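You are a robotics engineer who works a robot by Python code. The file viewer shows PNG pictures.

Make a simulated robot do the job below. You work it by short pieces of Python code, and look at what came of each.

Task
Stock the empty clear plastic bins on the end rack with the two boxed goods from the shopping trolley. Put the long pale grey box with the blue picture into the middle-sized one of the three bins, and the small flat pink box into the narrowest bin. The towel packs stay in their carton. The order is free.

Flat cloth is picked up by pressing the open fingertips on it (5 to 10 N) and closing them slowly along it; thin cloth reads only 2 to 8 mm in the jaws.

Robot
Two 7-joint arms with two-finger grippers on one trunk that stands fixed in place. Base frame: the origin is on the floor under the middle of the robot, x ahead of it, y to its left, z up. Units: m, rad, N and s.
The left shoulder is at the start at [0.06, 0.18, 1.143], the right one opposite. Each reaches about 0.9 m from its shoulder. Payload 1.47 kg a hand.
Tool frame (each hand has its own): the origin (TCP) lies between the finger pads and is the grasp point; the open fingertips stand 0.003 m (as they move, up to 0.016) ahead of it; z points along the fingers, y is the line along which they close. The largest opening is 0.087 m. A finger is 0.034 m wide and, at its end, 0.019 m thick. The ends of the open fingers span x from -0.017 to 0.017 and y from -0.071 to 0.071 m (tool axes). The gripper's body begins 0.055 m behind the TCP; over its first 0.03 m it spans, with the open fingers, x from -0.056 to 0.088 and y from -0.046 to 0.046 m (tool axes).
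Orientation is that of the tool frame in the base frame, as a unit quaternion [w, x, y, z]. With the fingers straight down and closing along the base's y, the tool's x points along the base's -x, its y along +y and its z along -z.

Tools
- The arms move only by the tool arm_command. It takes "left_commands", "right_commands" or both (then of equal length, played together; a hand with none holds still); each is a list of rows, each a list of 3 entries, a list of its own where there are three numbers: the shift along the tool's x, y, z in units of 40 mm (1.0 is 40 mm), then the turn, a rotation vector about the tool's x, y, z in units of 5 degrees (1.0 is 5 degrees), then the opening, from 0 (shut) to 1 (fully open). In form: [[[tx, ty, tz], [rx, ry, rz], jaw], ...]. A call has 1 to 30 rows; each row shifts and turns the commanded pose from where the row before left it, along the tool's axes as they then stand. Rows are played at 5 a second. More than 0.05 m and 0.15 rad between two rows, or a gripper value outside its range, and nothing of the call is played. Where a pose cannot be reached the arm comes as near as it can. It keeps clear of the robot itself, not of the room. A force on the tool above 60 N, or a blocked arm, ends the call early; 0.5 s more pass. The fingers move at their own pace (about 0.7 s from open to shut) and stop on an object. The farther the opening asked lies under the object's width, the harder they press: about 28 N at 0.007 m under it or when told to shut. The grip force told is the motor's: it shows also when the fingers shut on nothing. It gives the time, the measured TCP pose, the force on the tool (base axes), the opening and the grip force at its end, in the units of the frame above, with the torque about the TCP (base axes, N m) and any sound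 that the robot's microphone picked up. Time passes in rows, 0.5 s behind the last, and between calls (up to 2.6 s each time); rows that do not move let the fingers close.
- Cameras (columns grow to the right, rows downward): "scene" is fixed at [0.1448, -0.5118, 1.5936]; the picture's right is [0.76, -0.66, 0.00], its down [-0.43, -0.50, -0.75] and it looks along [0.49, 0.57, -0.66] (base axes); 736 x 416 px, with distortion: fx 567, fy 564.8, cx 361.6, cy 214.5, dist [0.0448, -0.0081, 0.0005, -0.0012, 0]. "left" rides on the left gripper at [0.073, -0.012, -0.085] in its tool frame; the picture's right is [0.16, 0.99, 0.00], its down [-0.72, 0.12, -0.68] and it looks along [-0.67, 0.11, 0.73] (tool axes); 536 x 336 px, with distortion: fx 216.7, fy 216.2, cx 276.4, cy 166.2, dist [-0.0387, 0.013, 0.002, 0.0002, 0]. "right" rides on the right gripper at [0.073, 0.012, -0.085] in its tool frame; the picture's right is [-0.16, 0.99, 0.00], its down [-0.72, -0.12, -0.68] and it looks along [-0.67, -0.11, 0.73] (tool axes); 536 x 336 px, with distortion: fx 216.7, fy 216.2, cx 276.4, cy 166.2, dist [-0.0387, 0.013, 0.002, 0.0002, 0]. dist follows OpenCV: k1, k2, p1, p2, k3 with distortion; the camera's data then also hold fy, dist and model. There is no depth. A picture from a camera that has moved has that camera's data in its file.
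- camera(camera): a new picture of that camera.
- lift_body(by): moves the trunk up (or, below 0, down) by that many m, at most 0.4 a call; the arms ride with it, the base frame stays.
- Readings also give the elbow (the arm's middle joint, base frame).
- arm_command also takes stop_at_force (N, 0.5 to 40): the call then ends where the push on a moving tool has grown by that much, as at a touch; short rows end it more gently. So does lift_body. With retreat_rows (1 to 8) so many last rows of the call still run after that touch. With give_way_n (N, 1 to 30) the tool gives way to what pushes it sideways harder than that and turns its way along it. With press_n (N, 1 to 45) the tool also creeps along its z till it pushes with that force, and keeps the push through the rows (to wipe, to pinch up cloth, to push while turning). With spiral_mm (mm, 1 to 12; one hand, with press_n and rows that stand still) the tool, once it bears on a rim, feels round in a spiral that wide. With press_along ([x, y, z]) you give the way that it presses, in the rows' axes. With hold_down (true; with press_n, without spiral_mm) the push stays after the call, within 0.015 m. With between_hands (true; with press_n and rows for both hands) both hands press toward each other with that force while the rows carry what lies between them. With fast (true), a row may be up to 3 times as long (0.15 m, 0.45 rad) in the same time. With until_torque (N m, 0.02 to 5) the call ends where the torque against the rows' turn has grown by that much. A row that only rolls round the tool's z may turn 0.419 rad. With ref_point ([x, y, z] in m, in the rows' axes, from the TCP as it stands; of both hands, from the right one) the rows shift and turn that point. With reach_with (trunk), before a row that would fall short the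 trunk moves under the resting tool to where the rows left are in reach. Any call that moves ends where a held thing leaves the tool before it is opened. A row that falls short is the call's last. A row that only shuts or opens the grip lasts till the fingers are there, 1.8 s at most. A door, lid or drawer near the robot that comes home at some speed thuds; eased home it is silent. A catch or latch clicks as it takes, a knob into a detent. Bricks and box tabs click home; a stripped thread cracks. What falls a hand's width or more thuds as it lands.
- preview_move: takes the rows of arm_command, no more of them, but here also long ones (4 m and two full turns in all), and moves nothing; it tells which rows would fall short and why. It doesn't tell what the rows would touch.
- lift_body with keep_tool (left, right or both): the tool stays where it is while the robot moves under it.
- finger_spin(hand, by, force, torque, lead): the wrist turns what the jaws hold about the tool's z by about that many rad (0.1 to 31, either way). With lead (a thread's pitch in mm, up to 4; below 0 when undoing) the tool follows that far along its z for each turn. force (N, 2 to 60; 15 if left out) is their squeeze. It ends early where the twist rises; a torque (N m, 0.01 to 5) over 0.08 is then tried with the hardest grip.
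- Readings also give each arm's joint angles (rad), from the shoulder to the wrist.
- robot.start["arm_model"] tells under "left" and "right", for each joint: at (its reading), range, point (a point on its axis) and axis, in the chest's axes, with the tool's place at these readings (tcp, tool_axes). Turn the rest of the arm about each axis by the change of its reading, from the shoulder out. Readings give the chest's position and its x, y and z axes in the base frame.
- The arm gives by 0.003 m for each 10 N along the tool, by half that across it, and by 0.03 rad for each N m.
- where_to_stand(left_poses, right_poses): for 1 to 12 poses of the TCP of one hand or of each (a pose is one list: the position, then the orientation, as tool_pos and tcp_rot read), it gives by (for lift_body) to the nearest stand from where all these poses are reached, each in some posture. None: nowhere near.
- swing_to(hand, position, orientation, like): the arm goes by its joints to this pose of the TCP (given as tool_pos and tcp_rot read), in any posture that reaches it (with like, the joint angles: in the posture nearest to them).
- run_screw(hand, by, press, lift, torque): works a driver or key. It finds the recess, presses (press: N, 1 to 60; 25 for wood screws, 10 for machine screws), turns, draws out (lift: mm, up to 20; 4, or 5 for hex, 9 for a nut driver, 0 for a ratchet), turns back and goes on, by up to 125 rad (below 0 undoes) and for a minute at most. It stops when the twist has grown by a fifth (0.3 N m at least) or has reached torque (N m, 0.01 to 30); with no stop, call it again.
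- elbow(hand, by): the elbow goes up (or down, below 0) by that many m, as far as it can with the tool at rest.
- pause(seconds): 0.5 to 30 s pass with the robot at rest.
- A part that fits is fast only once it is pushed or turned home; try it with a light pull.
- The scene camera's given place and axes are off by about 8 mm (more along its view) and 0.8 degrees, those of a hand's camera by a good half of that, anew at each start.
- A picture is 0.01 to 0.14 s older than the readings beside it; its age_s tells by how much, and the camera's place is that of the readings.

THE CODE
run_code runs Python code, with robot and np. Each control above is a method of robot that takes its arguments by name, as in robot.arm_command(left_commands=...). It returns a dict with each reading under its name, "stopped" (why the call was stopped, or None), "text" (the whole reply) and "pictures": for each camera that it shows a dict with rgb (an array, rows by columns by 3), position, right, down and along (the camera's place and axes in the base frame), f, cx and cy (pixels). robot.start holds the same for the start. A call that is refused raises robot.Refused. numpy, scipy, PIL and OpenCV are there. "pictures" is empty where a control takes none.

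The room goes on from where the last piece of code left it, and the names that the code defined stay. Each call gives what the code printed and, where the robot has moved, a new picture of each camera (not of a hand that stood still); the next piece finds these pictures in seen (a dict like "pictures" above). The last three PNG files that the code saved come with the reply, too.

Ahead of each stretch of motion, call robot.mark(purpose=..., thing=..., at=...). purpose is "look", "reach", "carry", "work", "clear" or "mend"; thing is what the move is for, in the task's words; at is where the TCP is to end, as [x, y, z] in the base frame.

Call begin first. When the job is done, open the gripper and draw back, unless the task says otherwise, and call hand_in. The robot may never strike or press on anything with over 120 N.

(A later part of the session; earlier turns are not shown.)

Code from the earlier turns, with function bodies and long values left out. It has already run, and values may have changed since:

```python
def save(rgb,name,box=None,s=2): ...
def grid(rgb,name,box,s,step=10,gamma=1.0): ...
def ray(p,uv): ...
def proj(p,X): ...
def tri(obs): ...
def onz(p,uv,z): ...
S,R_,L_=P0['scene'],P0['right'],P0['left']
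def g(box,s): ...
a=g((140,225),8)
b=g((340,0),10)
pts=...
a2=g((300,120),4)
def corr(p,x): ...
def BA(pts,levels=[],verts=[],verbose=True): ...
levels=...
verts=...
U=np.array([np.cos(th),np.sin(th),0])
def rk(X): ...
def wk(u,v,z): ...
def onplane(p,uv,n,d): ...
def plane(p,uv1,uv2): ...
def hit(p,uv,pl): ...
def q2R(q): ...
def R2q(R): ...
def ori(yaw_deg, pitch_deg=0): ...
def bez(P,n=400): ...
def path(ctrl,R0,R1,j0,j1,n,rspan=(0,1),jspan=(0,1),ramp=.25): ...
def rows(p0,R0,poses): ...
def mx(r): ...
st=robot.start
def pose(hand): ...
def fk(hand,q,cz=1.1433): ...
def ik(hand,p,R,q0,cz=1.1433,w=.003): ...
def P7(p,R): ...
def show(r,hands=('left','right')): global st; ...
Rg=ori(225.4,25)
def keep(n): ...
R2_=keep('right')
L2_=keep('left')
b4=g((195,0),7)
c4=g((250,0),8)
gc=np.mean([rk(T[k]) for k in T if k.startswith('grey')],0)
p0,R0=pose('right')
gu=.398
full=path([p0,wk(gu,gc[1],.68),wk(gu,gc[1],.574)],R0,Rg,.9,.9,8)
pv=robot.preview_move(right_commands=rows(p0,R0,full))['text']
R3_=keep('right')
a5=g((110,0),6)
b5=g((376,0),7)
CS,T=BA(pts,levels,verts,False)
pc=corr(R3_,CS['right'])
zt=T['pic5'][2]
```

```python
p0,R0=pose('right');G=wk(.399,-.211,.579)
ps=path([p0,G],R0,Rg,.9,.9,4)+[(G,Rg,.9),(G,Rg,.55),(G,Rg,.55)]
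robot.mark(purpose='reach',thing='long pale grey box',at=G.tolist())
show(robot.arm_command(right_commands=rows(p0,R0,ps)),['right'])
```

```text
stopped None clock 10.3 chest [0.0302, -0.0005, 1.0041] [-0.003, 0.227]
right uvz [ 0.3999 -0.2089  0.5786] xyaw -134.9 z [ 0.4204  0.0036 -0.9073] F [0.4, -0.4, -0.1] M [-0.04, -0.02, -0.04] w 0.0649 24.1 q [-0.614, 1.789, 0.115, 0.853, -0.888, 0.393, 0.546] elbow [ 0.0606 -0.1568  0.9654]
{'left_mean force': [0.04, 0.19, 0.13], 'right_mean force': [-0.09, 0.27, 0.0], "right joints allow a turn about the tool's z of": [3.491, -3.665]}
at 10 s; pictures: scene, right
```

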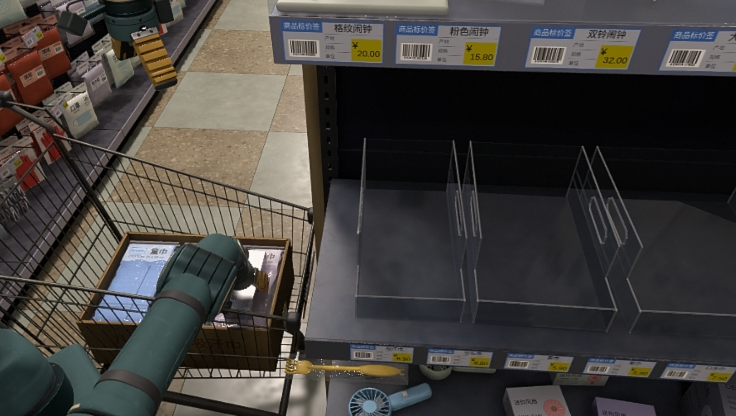

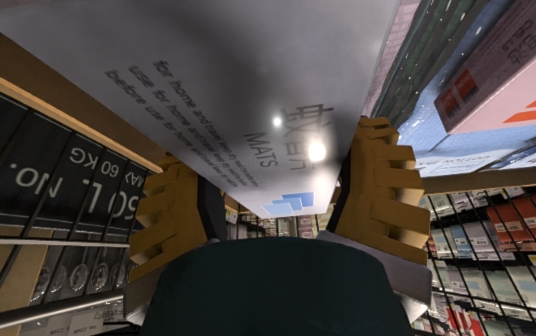

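```python
R4_=keep('right');st4=st
robot.mark(purpose='carry',thing='long pale grey box',at=wk(.18,.34,.955).tolist())
show(robot.lift_body(by=0.14))
save(R4_['rgb'],'a.png',s=3)
```

```text
stopped None clock 12.6 chest [0.0296, -0.0003, 1.1433] [-0.143, 0.087]
left uvz [ 0.2985 -0.2582  1.3199] xyaw -179.9 z [ 0.  0. -1.] F [-0.1, 0.1, -0.4] M [0.0, -0.02, -0.02] w 0.0869 0.1 q [-0.056, 0.005, 0.002, 1.614, -0.349, 1.545, 0.073] elbow [ 0.0698 -0.5091  1.4866]
right uvz [ 0.4003 -0.2088  0.7176] xyaw -135.0 z [ 0.4227  0.0025 -0.9063] F [0.8, 0.3, -1.7] M [0.02, 0.0, 0.03] w 0.0649 24.3 q [-0.606, 1.792, 0.133, 0.85, -0.923, 0.398, 0.562] elbow [ 0.0602 -0.1549  1.1018]
at 13 s; pictures: scene, right, left, a.png
```

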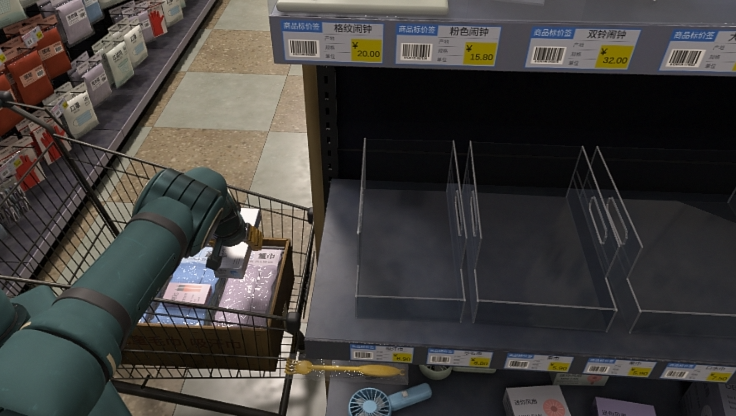

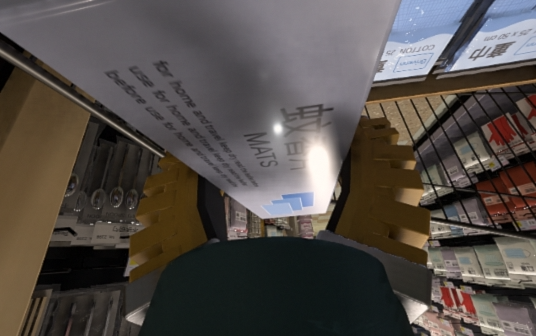

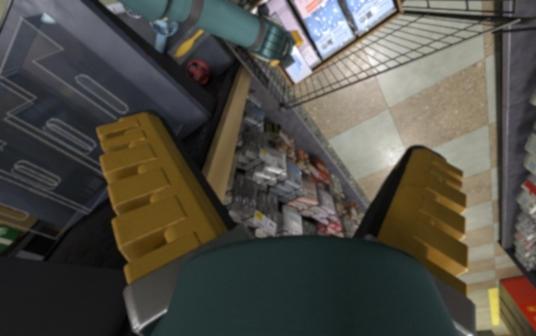

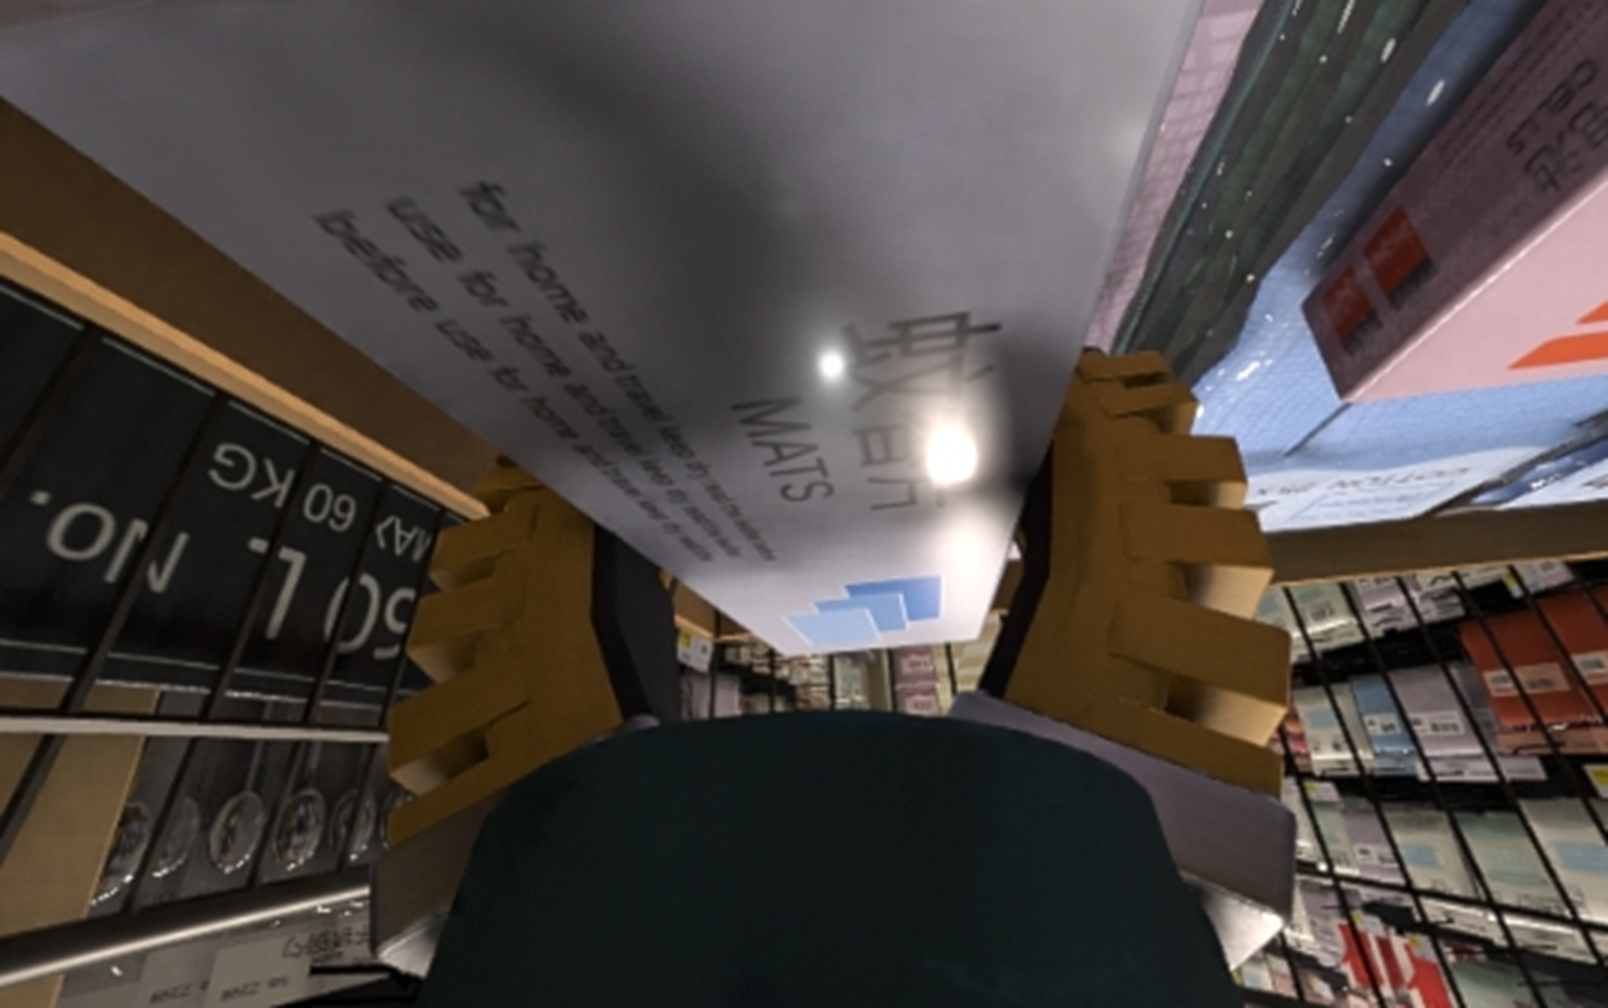

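```python
R5_=keep('right')
def dbox(p,lo,hi): return np.linalg.norm(np.maximum(0,np.maximum(np.array(lo)-p,p-np.array(hi))))
UP=([0,.003,1.347],[.4,.9,1.7]);LOW=([0,.003,.87],[.4,.9,.931]);POST=([.36,-.03,0],[1.5,.9,2])
def sim(hand,ps,cz=1.1433):
    q=np.array(st[hand+'_joint angles'])
    for p,R,j in ps:
        q,e=ik(hand,p,R,q,cz);t,M,P=fk(hand,q,cz)
        chain=[P[1],P[3],P[4],P[5],P[6]]
        S_=np.array([rk(x+(y-x)*f) for x,y in zip(chain,chain[1:]) for f in np.linspace(0,1,8)])
        print(rk(p).round(3),'elb',rk(P[3]).round(2),'wr',rk(P[5]).round(2),'d',[round(min(dbox(s,*B) for s in S_),3) for B in (UP,LOW,POST)],q.round(1),round(e,3))
p0,R0=pose('right');Rp=ori(224.0,25)
ps=path([p0,wk(.39,-.21,.84),wk(.17,-.20,1.02),wk(.045,-.07,1.105),wk(.04,.15,1.105),wk(.05,.335,1.105),wk(.15,.341,1.08),wk(.17,.341,1.01)],R0,Rp,.55,.55,30,ramp=.15)
rw=rows(p0,R0,ps);print(mx(rw));sim('right',ps)
print(robot.preview_move(right_commands=rw)['text'])
print(robot.where_to_stand(right_poses=[P7(wk(.17,.341,.95),Rp)])['text'])
Sc=corr(S,CS['scene'])
print([rk(onz(Sc,a2(*q),z)) for q,z in [((711,722),.981),((1268,762),.981),((682,84),1.046),((1131,104),1.046)]])
```

```text
(np.float64(0.040601612310506796), np.float64(0.0006801994874078447))
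[ 0.4   -0.209  0.725] elb [ 0.06 -0.15  1.11] wr [ 0.32 -0.21  0.9 ] d [np.float64(0.282), np.float64(0.195), np.float64(0.18)] [-0.6  1.8  0.1  0.9 -0.9  0.4  0.6] 0.0
[ 0.396 -0.209  0.745] elb [ 0.06 -0.15  1.14] wr [ 0.32 -0.21  0.92] d [np.float64(0.261), np.float64(0.201), np.float64(0.18)] [-0.6  1.7  0.1  1.  -0.9  0.4  0.6] 0.0
[ 0.388 -0.209  0.775] elb [ 0.06 -0.15  1.17] wr [ 0.31 -0.21  0.95] d [np.float64(0.231), np.float64(0.209), np.float64(0.181)] [-0.7  1.6  0.1  1.1 -0.9  0.4  0.7] 0.0
[ 0.373 -0.208  0.81 ] elb [ 0.06 -0.15  1.22] wr [ 0.29 -0.21  0.98] d [np.float64(0.199), np.float64(0.212), np.float64(0.183)] [-0.7  1.5  0.   1.2 -0.9  0.3  0.7] 0.0
[ 0.352 -0.207  0.844] elb [ 0.04 -0.15  1.26] wr [ 0.27 -0.21  1.02] d [np.float64(0.176), np.float64(0.212), np.float64(0.187)] [-0.7  1.4  0.   1.4 -0.9  0.3  0.8] 0.0
[ 0.327 -0.204  0.876] elb [ 0.03 -0.15  1.3 ] wr [ 0.25 -0.21  1.05] d [np.float64(0.162), np.float64(0.215), np.float64(0.194)] [-0.8  1.2 -0.   1.5 -0.9  0.2  0.8] 0.0
[ 0.3   -0.201  0.906] elb [ 0.01 -0.16  1.34] wr [ 0.22 -0.2   1.08] d [np.float64(0.159), np.float64(0.222), np.float64(0.205)] [-0.8  1.1 -0.1  1.7 -0.9  0.2  0.8] 0.0
[ 0.271 -0.197  0.934] elb [-0.02 -0.16  1.37] wr [ 0.19 -0.2   1.11] d [np.float64(0.161), np.float64(0.23), np.float64(0.219)] [-0.8  1.  -0.1  1.8 -0.9  0.2  0.9] 0.0
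[ 0.24 -0.19  0.96] elb [-0.04 -0.16  1.4 ] wr [ 0.16 -0.19  1.13] d [np.float64(0.162), np.float64(0.239), np.float64(0.235)] [-0.9  0.9 -0.1  1.9 -1.   0.2  0.9] 0.0
[ 0.209 -0.182  0.985] elb [-0.07 -0.15  1.43] wr [ 0.13 -0.18  1.16] d [np.float64(0.159), np.float64(0.249), np.float64(0.254)] [-0.9  0.8 -0.2  2.  -1.   0.2  0.9] 0.0
[ 0.178 -0.171  1.009] elb [-0.11 -0.14  1.45] wr [ 0.1  -0.17  1.18] d [np.float64(0.149), np.float64(0.258), np.float64(0.273)] [-0.9  0.7 -0.1  2.1 -1.   0.2  0.9] 0.0
[ 0.148 -0.156  1.032] elb [-0.15 -0.12  1.47] wr [ 0.07 -0.16  1.21] d [np.float64(0.139), np.float64(0.265), np.float64(0.292)] [-0.8  0.6 -0.1  2.2 -1.   0.2  0.8] 0.0
[ 0.12  -0.136  1.053] elb [-0.19 -0.1   1.48] wr [ 0.04 -0.14  1.23] d [np.float64(0.127), np.float64(0.271), np.float64(0.31)] [-0.7  0.5 -0.   2.3 -0.9  0.2  0.7] 0.0
[ 0.095 -0.11   1.071] elb [-0.23 -0.08  1.48] wr [ 0.01 -0.11  1.24] d [np.float64(0.115), np.float64(0.275), np.float64(0.327)] [-0.6  0.4  0.   2.3 -0.8  0.3  0.5] 0.0
[ 0.075 -0.077  1.084] elb [-0.26 -0.06  1.48] wr [-0.01 -0.08  1.26] d [np.float64(0.1), np.float64(0.277), np.float64(0.34)] [-0.4  0.3  0.1  2.4 -0.7  0.3  0.3] 0.0
[ 0.06  -0.041  1.094] elb [-0.28 -0.06  1.48] wr [-0.02 -0.04  1.27] d [np.float64(0.084), np.float64(0.278), np.float64(0.352)] [-0.2  0.2  0.2  2.3 -0.6  0.4  0.1] 0.0
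[ 0.051 -0.002  1.1  ] elb [-0.3  -0.05  1.48] wr [-0.03 -0.    1.27] d [np.float64(0.075), np.float64(0.28), np.float64(0.361)] [-0.1  0.2  0.2  2.3 -0.4  0.4 -0.1] 0.0
[0.046 0.038 1.103] elb [-0.3  -0.04  1.47] wr [-0.04  0.04  1.28] d [np.float64(0.077), np.float64(0.283), np.float64(0.366)] [ 0.   0.2  0.2  2.2 -0.3  0.4 -0.3] 0.0
[0.043 0.079 1.105] elb [-0.3  -0.02  1.47] wr [-0.04  0.08  1.28] d [np.float64(0.078), np.float64(0.285), np.float64(0.369)] [ 0.1  0.2  0.2  2.1 -0.3  0.5 -0.5] 0.0
[0.042 0.119 1.105] elb [-0.3  -0.01  1.46] wr [-0.04  0.12  1.28] d [np.float64(0.078), np.float64(0.285), np.float64(0.369)] [ 0.2  0.3  0.3  2.  -0.2  0.5 -0.6] 0.0
[0.043 0.16  1.105] elb [-0.29  0.01  1.45] wr [-0.04  0.16  1.28] d [np.float64(0.078), np.float64(0.285), np.float64(0.369)] [ 0.2  0.3  0.3  1.9 -0.2  0.6 -0.7] 0.0
[0.044 0.201 1.105] elb [-0.29  0.03  1.43] wr [-0.04  0.2   1.28] d [np.float64(0.077), np.float64(0.285), np.float64(0.367)] [ 0.3  0.4  0.3  1.8 -0.2  0.7 -0.8] 0.0
[0.049 0.241 1.104] elb [-0.28  0.05  1.41] wr [-0.03  0.24  1.28] d [np.float64(0.076), np.float64(0.284), np.float64(0.363)] [ 0.3  0.5  0.3  1.7 -0.2  0.7 -0.8] 0.0
[0.059 0.28  1.102] elb [-0.26  0.07  1.39] wr [-0.02  0.28  1.28] d [np.float64(0.073), np.float64(0.282), np.float64(0.353)] [ 0.3  0.6  0.3  1.5 -0.2  0.8 -0.8] 0.0
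[0.081 0.313 1.097] elb [-0.24  0.09  1.36] wr [-0.    0.31  1.27] d [np.float64(0.068), np.float64(0.277), np.float64(0.331)] [ 0.3  0.7  0.3  1.3 -0.2  0.9 -0.9] 0.0
[0.114 0.332 1.085] elb [-0.2   0.1   1.33] wr [0.03 0.33 1.26] d [np.float64(0.069), np.float64(0.264), np.float64(0.298)] [ 0.3  0.8  0.2  1.1 -0.2  0.9 -0.8] 0.0
[0.143 0.339 1.061] elb [-0.18  0.11  1.31] wr [0.06 0.34 1.24] d [np.float64(0.079), np.float64(0.241), np.float64(0.268)] [ 0.2  0.9  0.2  1.  -0.2  0.9 -0.8] 0.0
[0.16  0.341 1.036] elb [-0.16  0.11  1.28] wr [0.08 0.34 1.21] d [np.float64(0.095), np.float64(0.215), np.float64(0.251)] [ 0.2  1.   0.2  0.9 -0.2  0.9 -0.8] 0.0
[0.168 0.341 1.017] elb [-0.15  0.11  1.27] wr [0.09 0.34 1.19] d [np.float64(0.107), np.float64(0.197), np.float64(0.244)] [ 0.2  1.   0.2  0.9 -0.2  0.9 -0.8] 0.0
[0.17  0.341 1.01 ] elb [-0.15  0.11  1.27] wr [0.09 0.34 1.18] d [np.float64(0.111), np.float64(0.19), np.float64(0.242)] [ 0.2  1.   0.2  0.9 -0.2  0.9 -0.8] 0.0
every row is in reach
by: 0.0
[array([0.0416, 0.2447, 0.981 ]), array([0.0355, 0.4311, 0.981 ]), array([0.3381, 0.2523, 1.046 ]), array([0.3331, 0.438 , 1.046 ])]
at 13 s; pictures: scene
```

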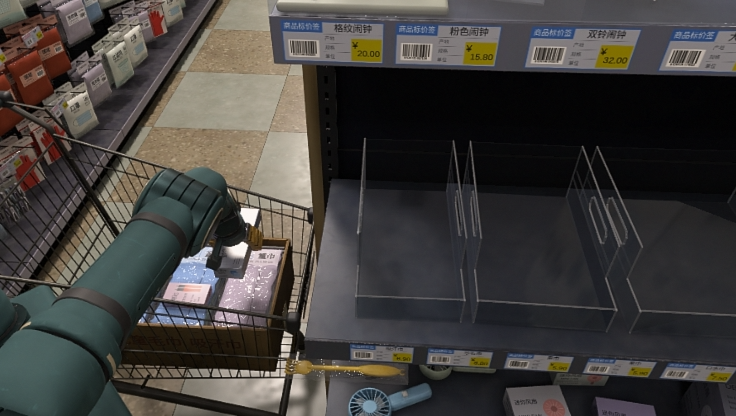

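```python
ps=path([p0,wk(.39,-.21,.84),wk(.17,-.20,1.01),wk(.03,-.08,1.085),wk(-.005,.13,1.095),wk(-.005,.31,1.09),wk(.05,.341,1.065),wk(.15,.341,1.05),wk(.17,.341,1.005)],R0,Rp,.55,.55,30,ramp=.15)
rw=rows(p0,R0,ps);print(mx(rw))
def clear(hand,ps,cz=1.1433):
    q=np.array(st[hand+'_joint angles']);out=[]
    for p,R,j in ps:
        q,e=ik(hand,p,R,q,cz);t,M,P=fk(hand,q,cz);chain=[P[1],P[3],P[4],P[5],P[6]]
        S_=np.array([rk(x+(y-x)*f) for x,y in zip(chain,chain[1:]) for f in np.linspace(0,1,8)])
        out.append([min(dbox(s,*B) for s in S_) for B in (UP,LOW,POST)])
    return np.min(out,0)
cl=clear('right',ps)
walls=[([.095,v-.006,.93],[.34,v+.006,1.047]) for v in (.074,.225,.248,.435,.462)]+[([.033,.07,.93],[.045,.72,.982])]
bp=[np.array([du,dv,-.022]) for du in np.linspace(-.09,.102,25) for dv in np.linspace(-.031,.031,7)]+[np.array([0,dv,-.016]) for dv in(-.065,.065)]
bc=min(dbox(rk(p)+d,*B) for p,_,_ in ps for d in bp for B in walls+[LOW])
pv=robot.preview_move(right_commands=rw)['text'];print(cl,bc,pv)
if pv.startswith('every') and cl[0]>.085 and bc>.025:
    robot.mark(purpose='carry',thing='long pale grey box',at=wk(.17,.341,.953).tolist())
    show(robot.arm_command(right_commands=rw),['right'])
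```

```text
(np.float64(0.04252721826179661), np.float64(0.0006801994874078447))
[0.0899 0.185  0.1796] 0.01931126688921081 every row is in reach
at 13 s; pictures: scene
```

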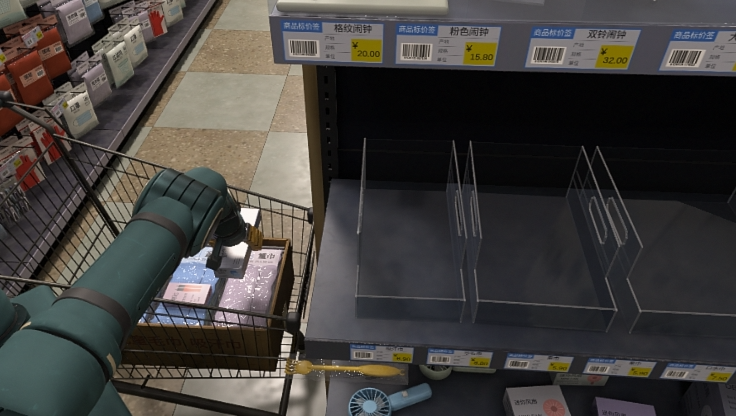

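```python
ps=path([p0,wk(.39,-.21,.84),wk(.17,-.20,1.01),wk(.02,-.08,1.095),wk(-.015,.13,1.103),wk(-.015,.31,1.10),wk(.045,.341,1.068),wk(.15,.341,1.05),wk(.17,.341,1.005)],R0,Rp,.55,.55,30,ramp=.15)
rw=rows(p0,R0,ps);print(mx(rw))
cl=clear('right',ps)
bc=min(dbox(rk(p)+d,*B) for p,_,_ in ps for d in bp[:-2] for B in walls+[LOW])
pv=robot.preview_move(right_commands=rw)['text'];print(cl,bc,pv)
if pv.startswith('every') and cl[0]>.085 and bc>.025:
    robot.mark(purpose='carry',thing='long pale grey box',at=wk(.17,.341,.953).tolist())
    show(robot.arm_command(right_commands=rw),['right'])
```

```text
(np.float64(0.04329903447594366), np.float64(0.0006801994874078447))
[0.0858 0.185  0.1796] 0.027300927028662603 every row is in reach
stopped None clock 19.0 chest [0.0295, -0.0004, 1.1431] [-0.143, 0.087]
right uvz [0.1697 0.3397 1.0059] xyaw -135.7 z [ 0.419   0.0144 -0.9079] F [-0.6, 0.0, 0.6] M [-0.01, 0.0, -0.02] w 0.0649 23.5 q [0.164, 1.031, 0.108, 0.911, -0.124, 0.892, -0.887] elbow [-0.1423  0.108   1.2696]
{"right joints allow a turn about the tool's z of": [4.363, -2.443]}
at 19 s; pictures: scene, right
```

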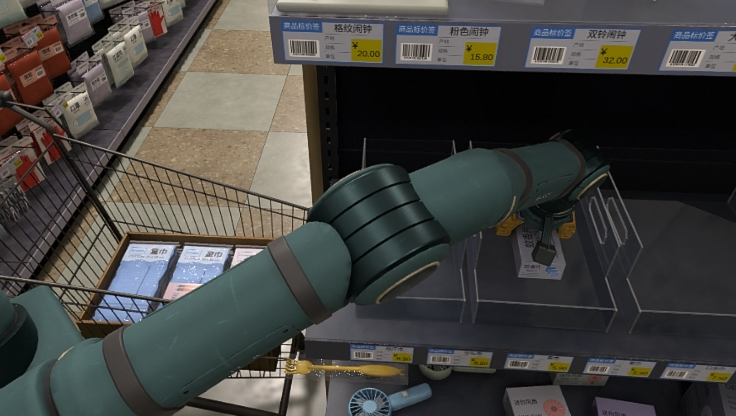

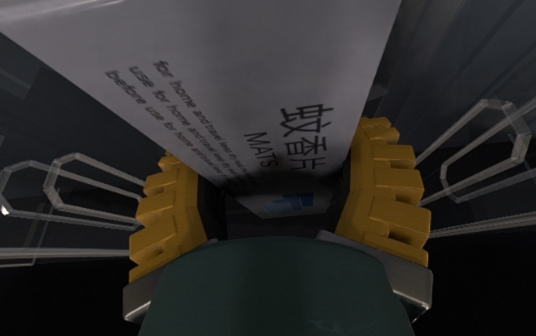

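```python
S6=keep('scene');R6_=keep('right');st6=st
p0,R0=pose('right');k=rk(p0)
for n,X in [('box near top L',wk(k[0]-.088,k[1]-.032,k[2]+.0117)),('box near top R',wk(k[0]-.088,k[1]+.028,k[2]+.0117)),('box near bot L',wk(k[0]-.088,k[1]-.032,k[2]-.021)),('box near bot R',wk(k[0]-.088,k[1]+.028,k[2]-.021)),
 ('cam',p0+R0.apply([.073,.012,-.085])),('corner',p0+R0.apply([.082,.012,-.078])),('far corner',p0+R0.apply([.1,.012,-.097]))]:
    print(n,rk(X),proj(Sc,X)[0])
grid(S6['rgb'],'a.png',(470,180,630,320),9,gamma=.6)
```

```text
box near top L [0.0817 0.3077 1.0176] [523.7091 262.806 ]
box near top R [0.0817 0.3677 1.0176] [567.7412 264.6841]
box near bot L [0.0817 0.3077 0.9849] [519.335  278.5081]
box near bot R [0.0817 0.3677 0.9849] [562.1563 280.408 ]
cam [0.0681 0.3252 1.0524] [543.7611 252.867 ]
corner [0.0628 0.3252 1.0423] [542.8237 260.9543]
far corner [0.0385 0.3246 1.052 ] [547.4751 269.3828]
at 19 s; pictures: a.png
```

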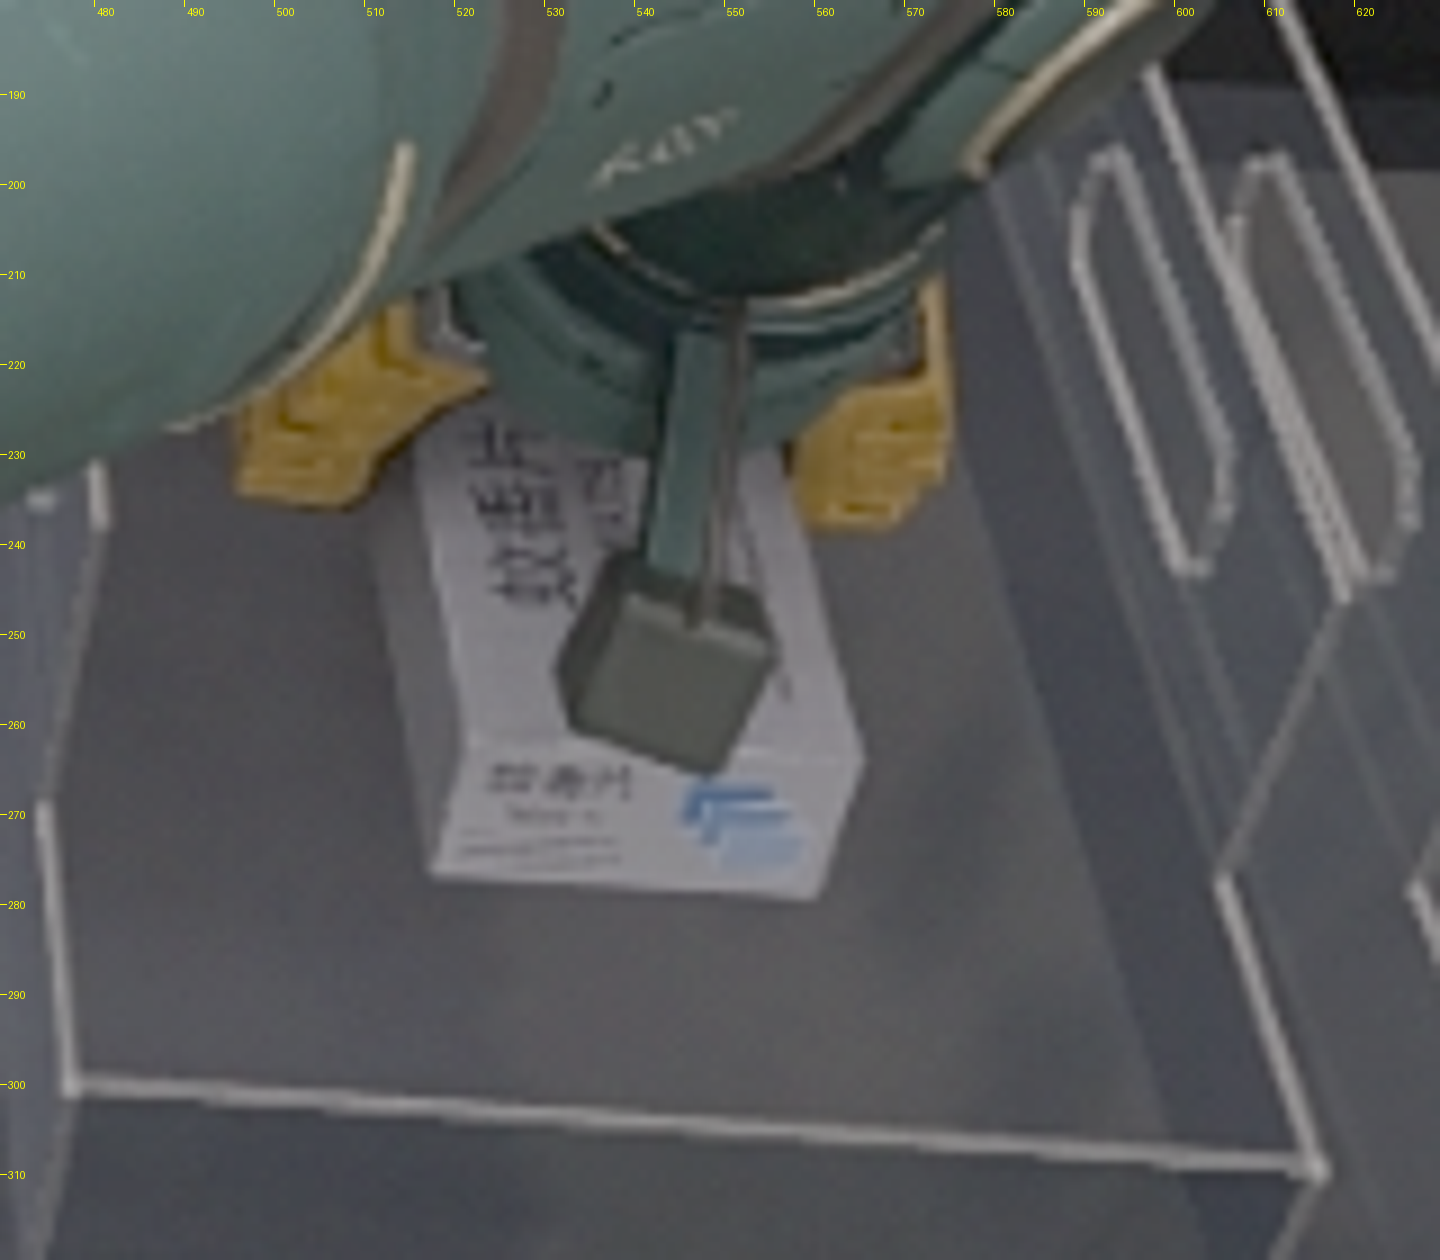

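```python
p0,R0=pose('right')
ps=[(wk(.172,.341,z),R0,.55) for z in (.995,.982,.97,.963,.959,.956,.953,.950,.947,.944)]
rw=rows(p0,R0,ps);pv=robot.preview_move(right_commands=rw)['text'];print(pv)
if pv.startswith('every'):
    show(robot.arm_command(right_commands=rw,stop_at_force=3),['right'])
```

```text
every row is in reach
stopped stopped in row 9 (right hand): the force on the tool changed by as much as was asked; the commanded pose now lies on the row's line, as far along as the tool got clock 22.3 chest [0.0293, -0.0003, 1.1431] [-0.143, 0.087]
right uvz [0.1728 0.3426 0.9541] xyaw -135.7 z [ 0.419   0.0144 -0.9079] F [-0.6, -0.3, 1.0] M [0.04, 0.0, 0.02] w 0.0649 23.8 q [0.19, 1.114, 0.112, 0.899, -0.126, 0.824, -0.913] elbow [-0.1335  0.116   1.2427]
{"right joints allow a turn about the tool's z of": [4.363, -2.443], 'stopped in row 9 (right hand)': "the force on the tool changed by as much as was asked; the commanded pose now lies on the row's line, as far along as the tool got"}
at 22 s; pictures: scene, right
```

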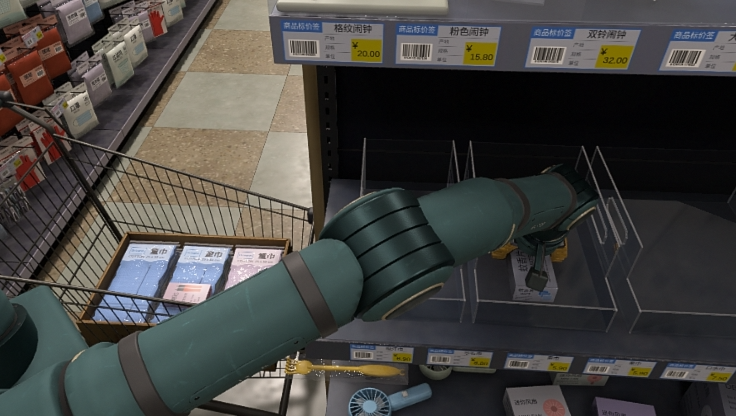

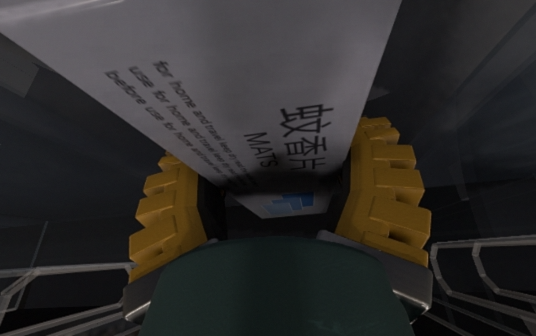

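```python
p0,R0=pose('right');park=wk(-.11,.34,1.055)
ps=[(p0,R0,.92)]*4+path([p0,wk(.17,.3425,1.02),wk(.10,.342,1.055),park],R0,R0,.92,.92,12)
rw=rows(p0,R0,ps);pv=robot.preview_move(right_commands=rw)['text'];print(pv,mx(rw),clear('right',ps))
if pv.startswith('every'):
    robot.mark(purpose='clear',thing='long pale grey box',at=park.tolist())
    show(robot.arm_command(right_commands=rw))
```

```text
every row is in reach (np.float64(0.03313963871329059), np.float64(0.0)) [0.105  0.1343 0.2384]
stopped None clock 26.3 chest [0.0293, -0.0005, 1.1431] [-0.143, 0.087]
left uvz [ 0.2985 -0.2596  1.3213] xyaw 180.0 z [ 0.  0. -1.] F [-0.4, -0.1, 0.0] M [0.01, -0.01, 0.01] w 0.0869 0.0 q [-0.058, 0.003, 0.002, 1.613, -0.349, 1.548, 0.073] elbow [ 0.0698 -0.5091  1.4866]
right uvz [-0.111   0.3376  1.0541] xyaw -135.6 z [ 0.4217  0.0132 -0.9066] F [-0.2, -0.3, -0.4] M [-0.02, 0.01, -0.02] w 0.0814 1.0 q [0.653, 0.49, 0.215, 1.571, 0.007, 0.794, -1.309] elbow [-0.3356  0.0727  1.387 ]
{"right joints allow a turn about the tool's z of": [4.887, -2.443]}
at 26 s; pictures: scene, right
```

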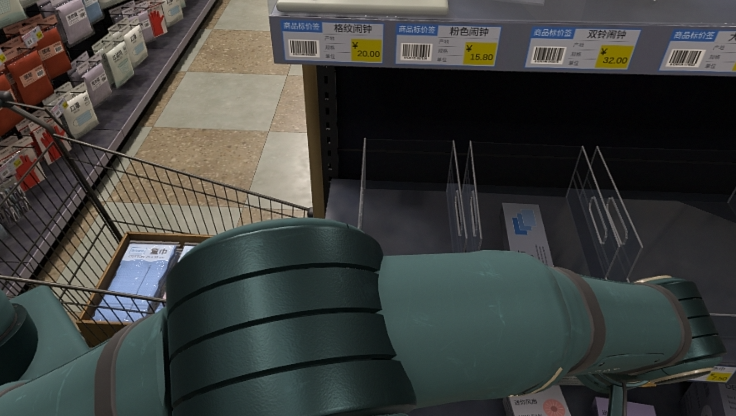

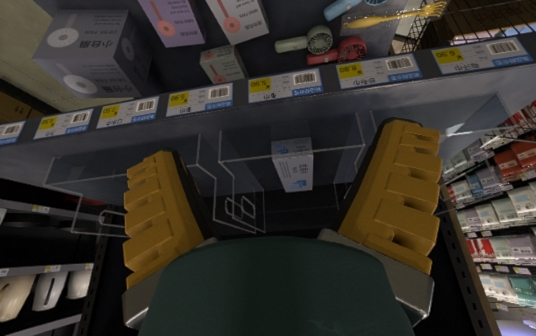

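```python
R7_=keep('right');S7=keep('scene')
grid(R7_['rgb'],'a.png',(30,60,536,250),4,step=20,gamma=.55)
zt=.5775
print('far-left',rk(onz(Sc,a(232,461),zt)),'far-right',rk(onz(Sc,a(567,476),zt)),'near-right',rk(onz(corr(L2_,CS['left']),c4(378,62),zt)),rk(onz(corr(L2_,CS['left']),c4(470,228),zt)))
p0,R0=pose('left');Rk=ori(135.6)
K=wk(.3655,-.341,.571)
ps=path([p0,wk(.345,-.32,1.05),wk(.3655,-.341,.85),K],R0,Rk,1,.9,24,rspan=(0,.6))
print(robot.preview_move(left_commands=rows(p0,R0,ps))['text']);sim('left',ps[::3]+ps[-1:])
```

```text
far-left [ 0.3964 -0.3907  0.5775] far-right [ 0.3956 -0.2913  0.5775] near-right [ 0.3381 -0.2908  0.5775] [ 0.3967 -0.2902  0.5775]
every row is in reach
[ 0.299 -0.261  1.316] elb [ 0.07 -0.51  1.49] wr [ 0.3  -0.26  1.51] d [np.float64(0.264), np.float64(0.5), np.float64(0.239)] [-0.1 -0.  -0.   1.6 -0.3  1.5  0.1] 0.0
[ 0.31  -0.275  1.25 ] elb [ 0.07 -0.51  1.48] wr [ 0.31 -0.27  1.44] d [np.float64(0.278), np.float64(0.5), np.float64(0.25)] [-0.  -0.  -0.1  1.8 -0.4  1.3 -0.1] 0.0
[ 0.327 -0.296  1.14 ] elb [ 0.1  -0.5   1.48] wr [ 0.33 -0.3   1.33] d [np.float64(0.299), np.float64(0.446), np.float64(0.268)] [ 0.1  0.1 -0.1  2.  -0.4  1.  -0.3] 0.0
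[ 0.341 -0.314  1.027] elb [ 0.15 -0.47  1.45] wr [ 0.34 -0.31  1.22] d [np.float64(0.341), np.float64(0.384), np.float64(0.284)] [ 0.2  0.3 -0.2  2.1 -0.4  0.7 -0.6] 0.0
[ 0.353 -0.327  0.912] elb [ 0.22 -0.43  1.4 ] wr [ 0.35 -0.33  1.1 ] d [np.float64(0.389), np.float64(0.345), np.float64(0.297)] [ 0.4  0.5 -0.2  2.1 -0.6  0.4 -0.7] 0.0
[ 0.36  -0.335  0.796] elb [ 0.28 -0.4   1.31] wr [ 0.36 -0.34  0.99] d [np.float64(0.396), np.float64(0.338), np.float64(0.305)] [ 0.4  0.8 -0.2  2.  -0.6  0.2 -0.7] 0.0
[ 0.364 -0.34   0.681] elb [ 0.31 -0.37  1.21] wr [ 0.36 -0.34  0.87] d [np.float64(0.4), np.float64(0.343), np.float64(0.31)] [ 0.5  1.1 -0.3  1.8 -0.6  0.1 -0.7] 0.0
[ 0.365 -0.341  0.591] elb [ 0.31 -0.37  1.12] wr [ 0.37 -0.34  0.78] d [np.float64(0.437), np.float64(0.348), np.float64(0.311)] [ 0.5  1.4 -0.3  1.5 -0.6  0.1 -0.7] 0.0
[ 0.366 -0.341  0.571] elb [ 0.31 -0.37  1.1 ] wr [ 0.37 -0.34  0.76] d [np.float64(0.45), np.float64(0.35), np.float64(0.311)] [ 0.6  1.4 -0.2  1.5 -0.6  0.1 -0.7] 0.0
at 26 s; pictures: scene
```

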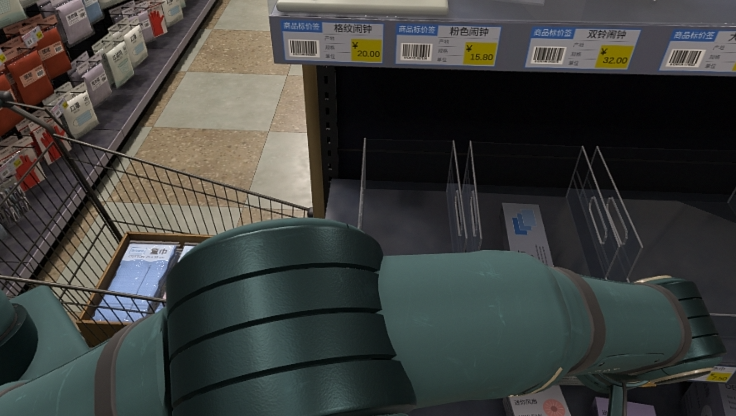

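```python
K=wk(.3665,-.341,.571)
ps=path([p0,wk(.345,-.32,1.05),wk(.3665,-.341,.85),wk(.3665,-.341,.63)],R0,Rk,1,.92,20,rspan=(0,.6),ramp=.22)
rw=rows(p0,R0,ps);print(mx(rw))
robot.mark(purpose='reach',thing='small flat pink box',at=K.tolist())
show(robot.arm_command(left_commands=rw),['left'])
grid(R7_['rgb'],'bins_front.png',(30,60,536,250),3,step=20,gamma=.55)
```

```text
(np.float64(0.04169704341222749), np.float64(0.0767379104859904))
stopped None clock 30.6 chest [0.0294, -0.0003, 1.1431] [-0.143, 0.087]
left uvz [ 0.3666 -0.3413  0.6281] xyaw 135.7 z [-0.0045 -0.0003 -1.    ] F [-0.9, 0.0, -0.7] M [-0.03, 0.0, -0.02] w 0.0818 0.8 q [0.506, 1.26, -0.262, 1.634, -0.576, 0.082, -0.768] elbow [ 0.3147 -0.3647  1.1537]
{"left joints allow a turn about the tool's z of": [2.793, -5.411]}
at 31 s; pictures: scene, left, bins_front.png
```

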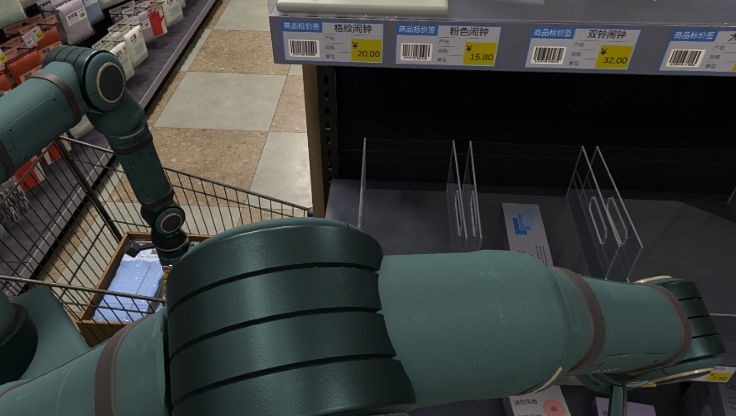

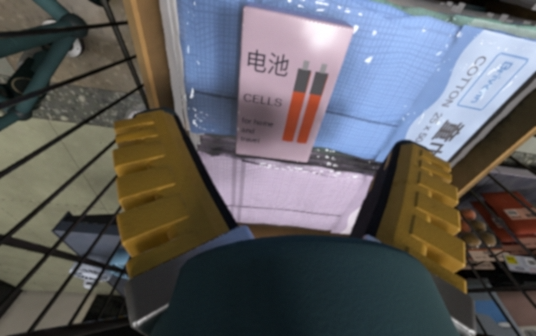

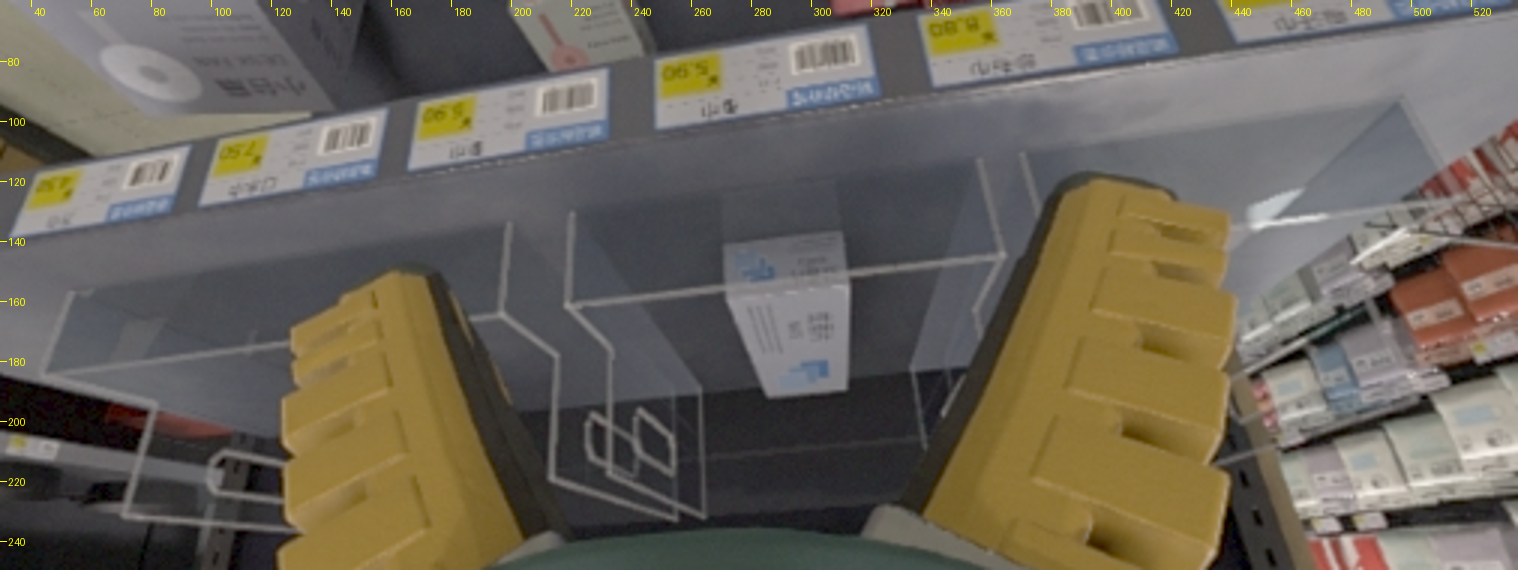

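```python
L8_=keep('left');st8=st
grid(L8_['rgb'],'a.png',(210,0,380,180),6)
f7=g((30,60),3);pc=corr(R7_,CS['right'])
for n,q,z in [('bin3 FR',(45,374),.981),('bin3 FL',(501,314),.981),('bin2 FR',(569,304),.981),('bin2 FL',(1004,256),.981),('bin1 FR bot',(1023,153),.931),('bin1 FL bot',(1402,97),.931)]:
    print(n,rk(onz(pc,f7(*q),z)))
for cs in (CS['left'],np.zeros(6)):
    print([rk(onz(corr(L8_,cs),q,.5775)) for q in [(244,6),(353,27),(308,162),(236,153)]])
```

```text
bin3 FR [0.0303 0.7138 0.981 ]
bin3 FL [0.0324 0.4651 0.981 ]
bin2 FR [0.0315 0.4326 0.981 ]
bin2 FL [0.0395 0.2474 0.981 ]
bin1 FR bot [0.0418 0.2281 0.931 ]
bin1 FL bot [0.0395 0.0755 0.931 ]
[array([ 0.3379, -0.3881,  0.5775]), array([ 0.3956, -0.3879,  0.5775]), array([ 0.3963, -0.2893,  0.5775]), array([ 0.3369, -0.29  ,  0.5775])]
[array([ 0.3399, -0.3962,  0.5775]), array([ 0.3995, -0.3965,  0.5775]), array([ 0.4007, -0.2957,  0.5775]), array([ 0.3398, -0.2957,  0.5775])]
at 31 s; pictures: a.png
```

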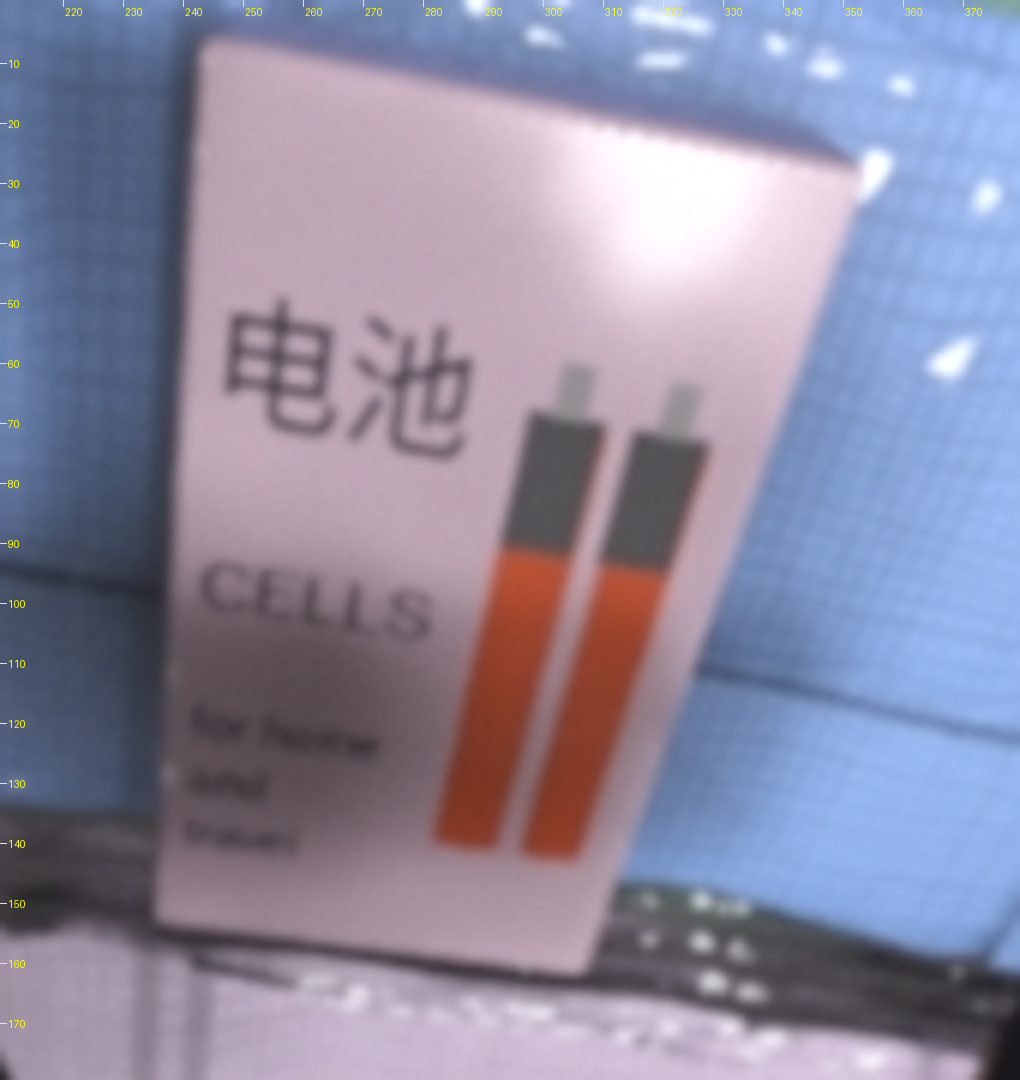

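```python
p0,R0=pose('left');pcmd=wk(.3665,-.341,.63);K=wk(.3667,-.3405,.5712)
ps=path([pcmd,K],Rk,Rk,.92,.92,5)+[(K,Rk,.92),(K,Rk,.53),(K,Rk,.53)]
robot.mark(purpose='reach',thing='small flat pink box',at=K.tolist())
show(robot.arm_command(left_commands=rows(pcmd,Rk,ps)),['left'])
```

```text
stopped None clock 32.7 chest [0.0294, -0.0004, 1.1431] [-0.143, 0.087]
left uvz [ 0.3663 -0.3389  0.571 ] xyaw 135.7 z [-0.0045 -0.0003 -1.    ] F [0.4, 0.0, 0.2] M [0.02, 0.0, 0.0] w 0.06 26.1 q [0.559, 1.41, -0.244, 1.466, -0.581, 0.091, -0.775] elbow [ 0.3098 -0.3684  1.0947]
{'left_mean force': [-0.04, -0.04, -0.12], 'right_mean force': [-0.03, 0.08, -0.03], "left joints allow a turn about the tool's z of": [2.793, -5.411]}
at 33 s; pictures: scene, left
```

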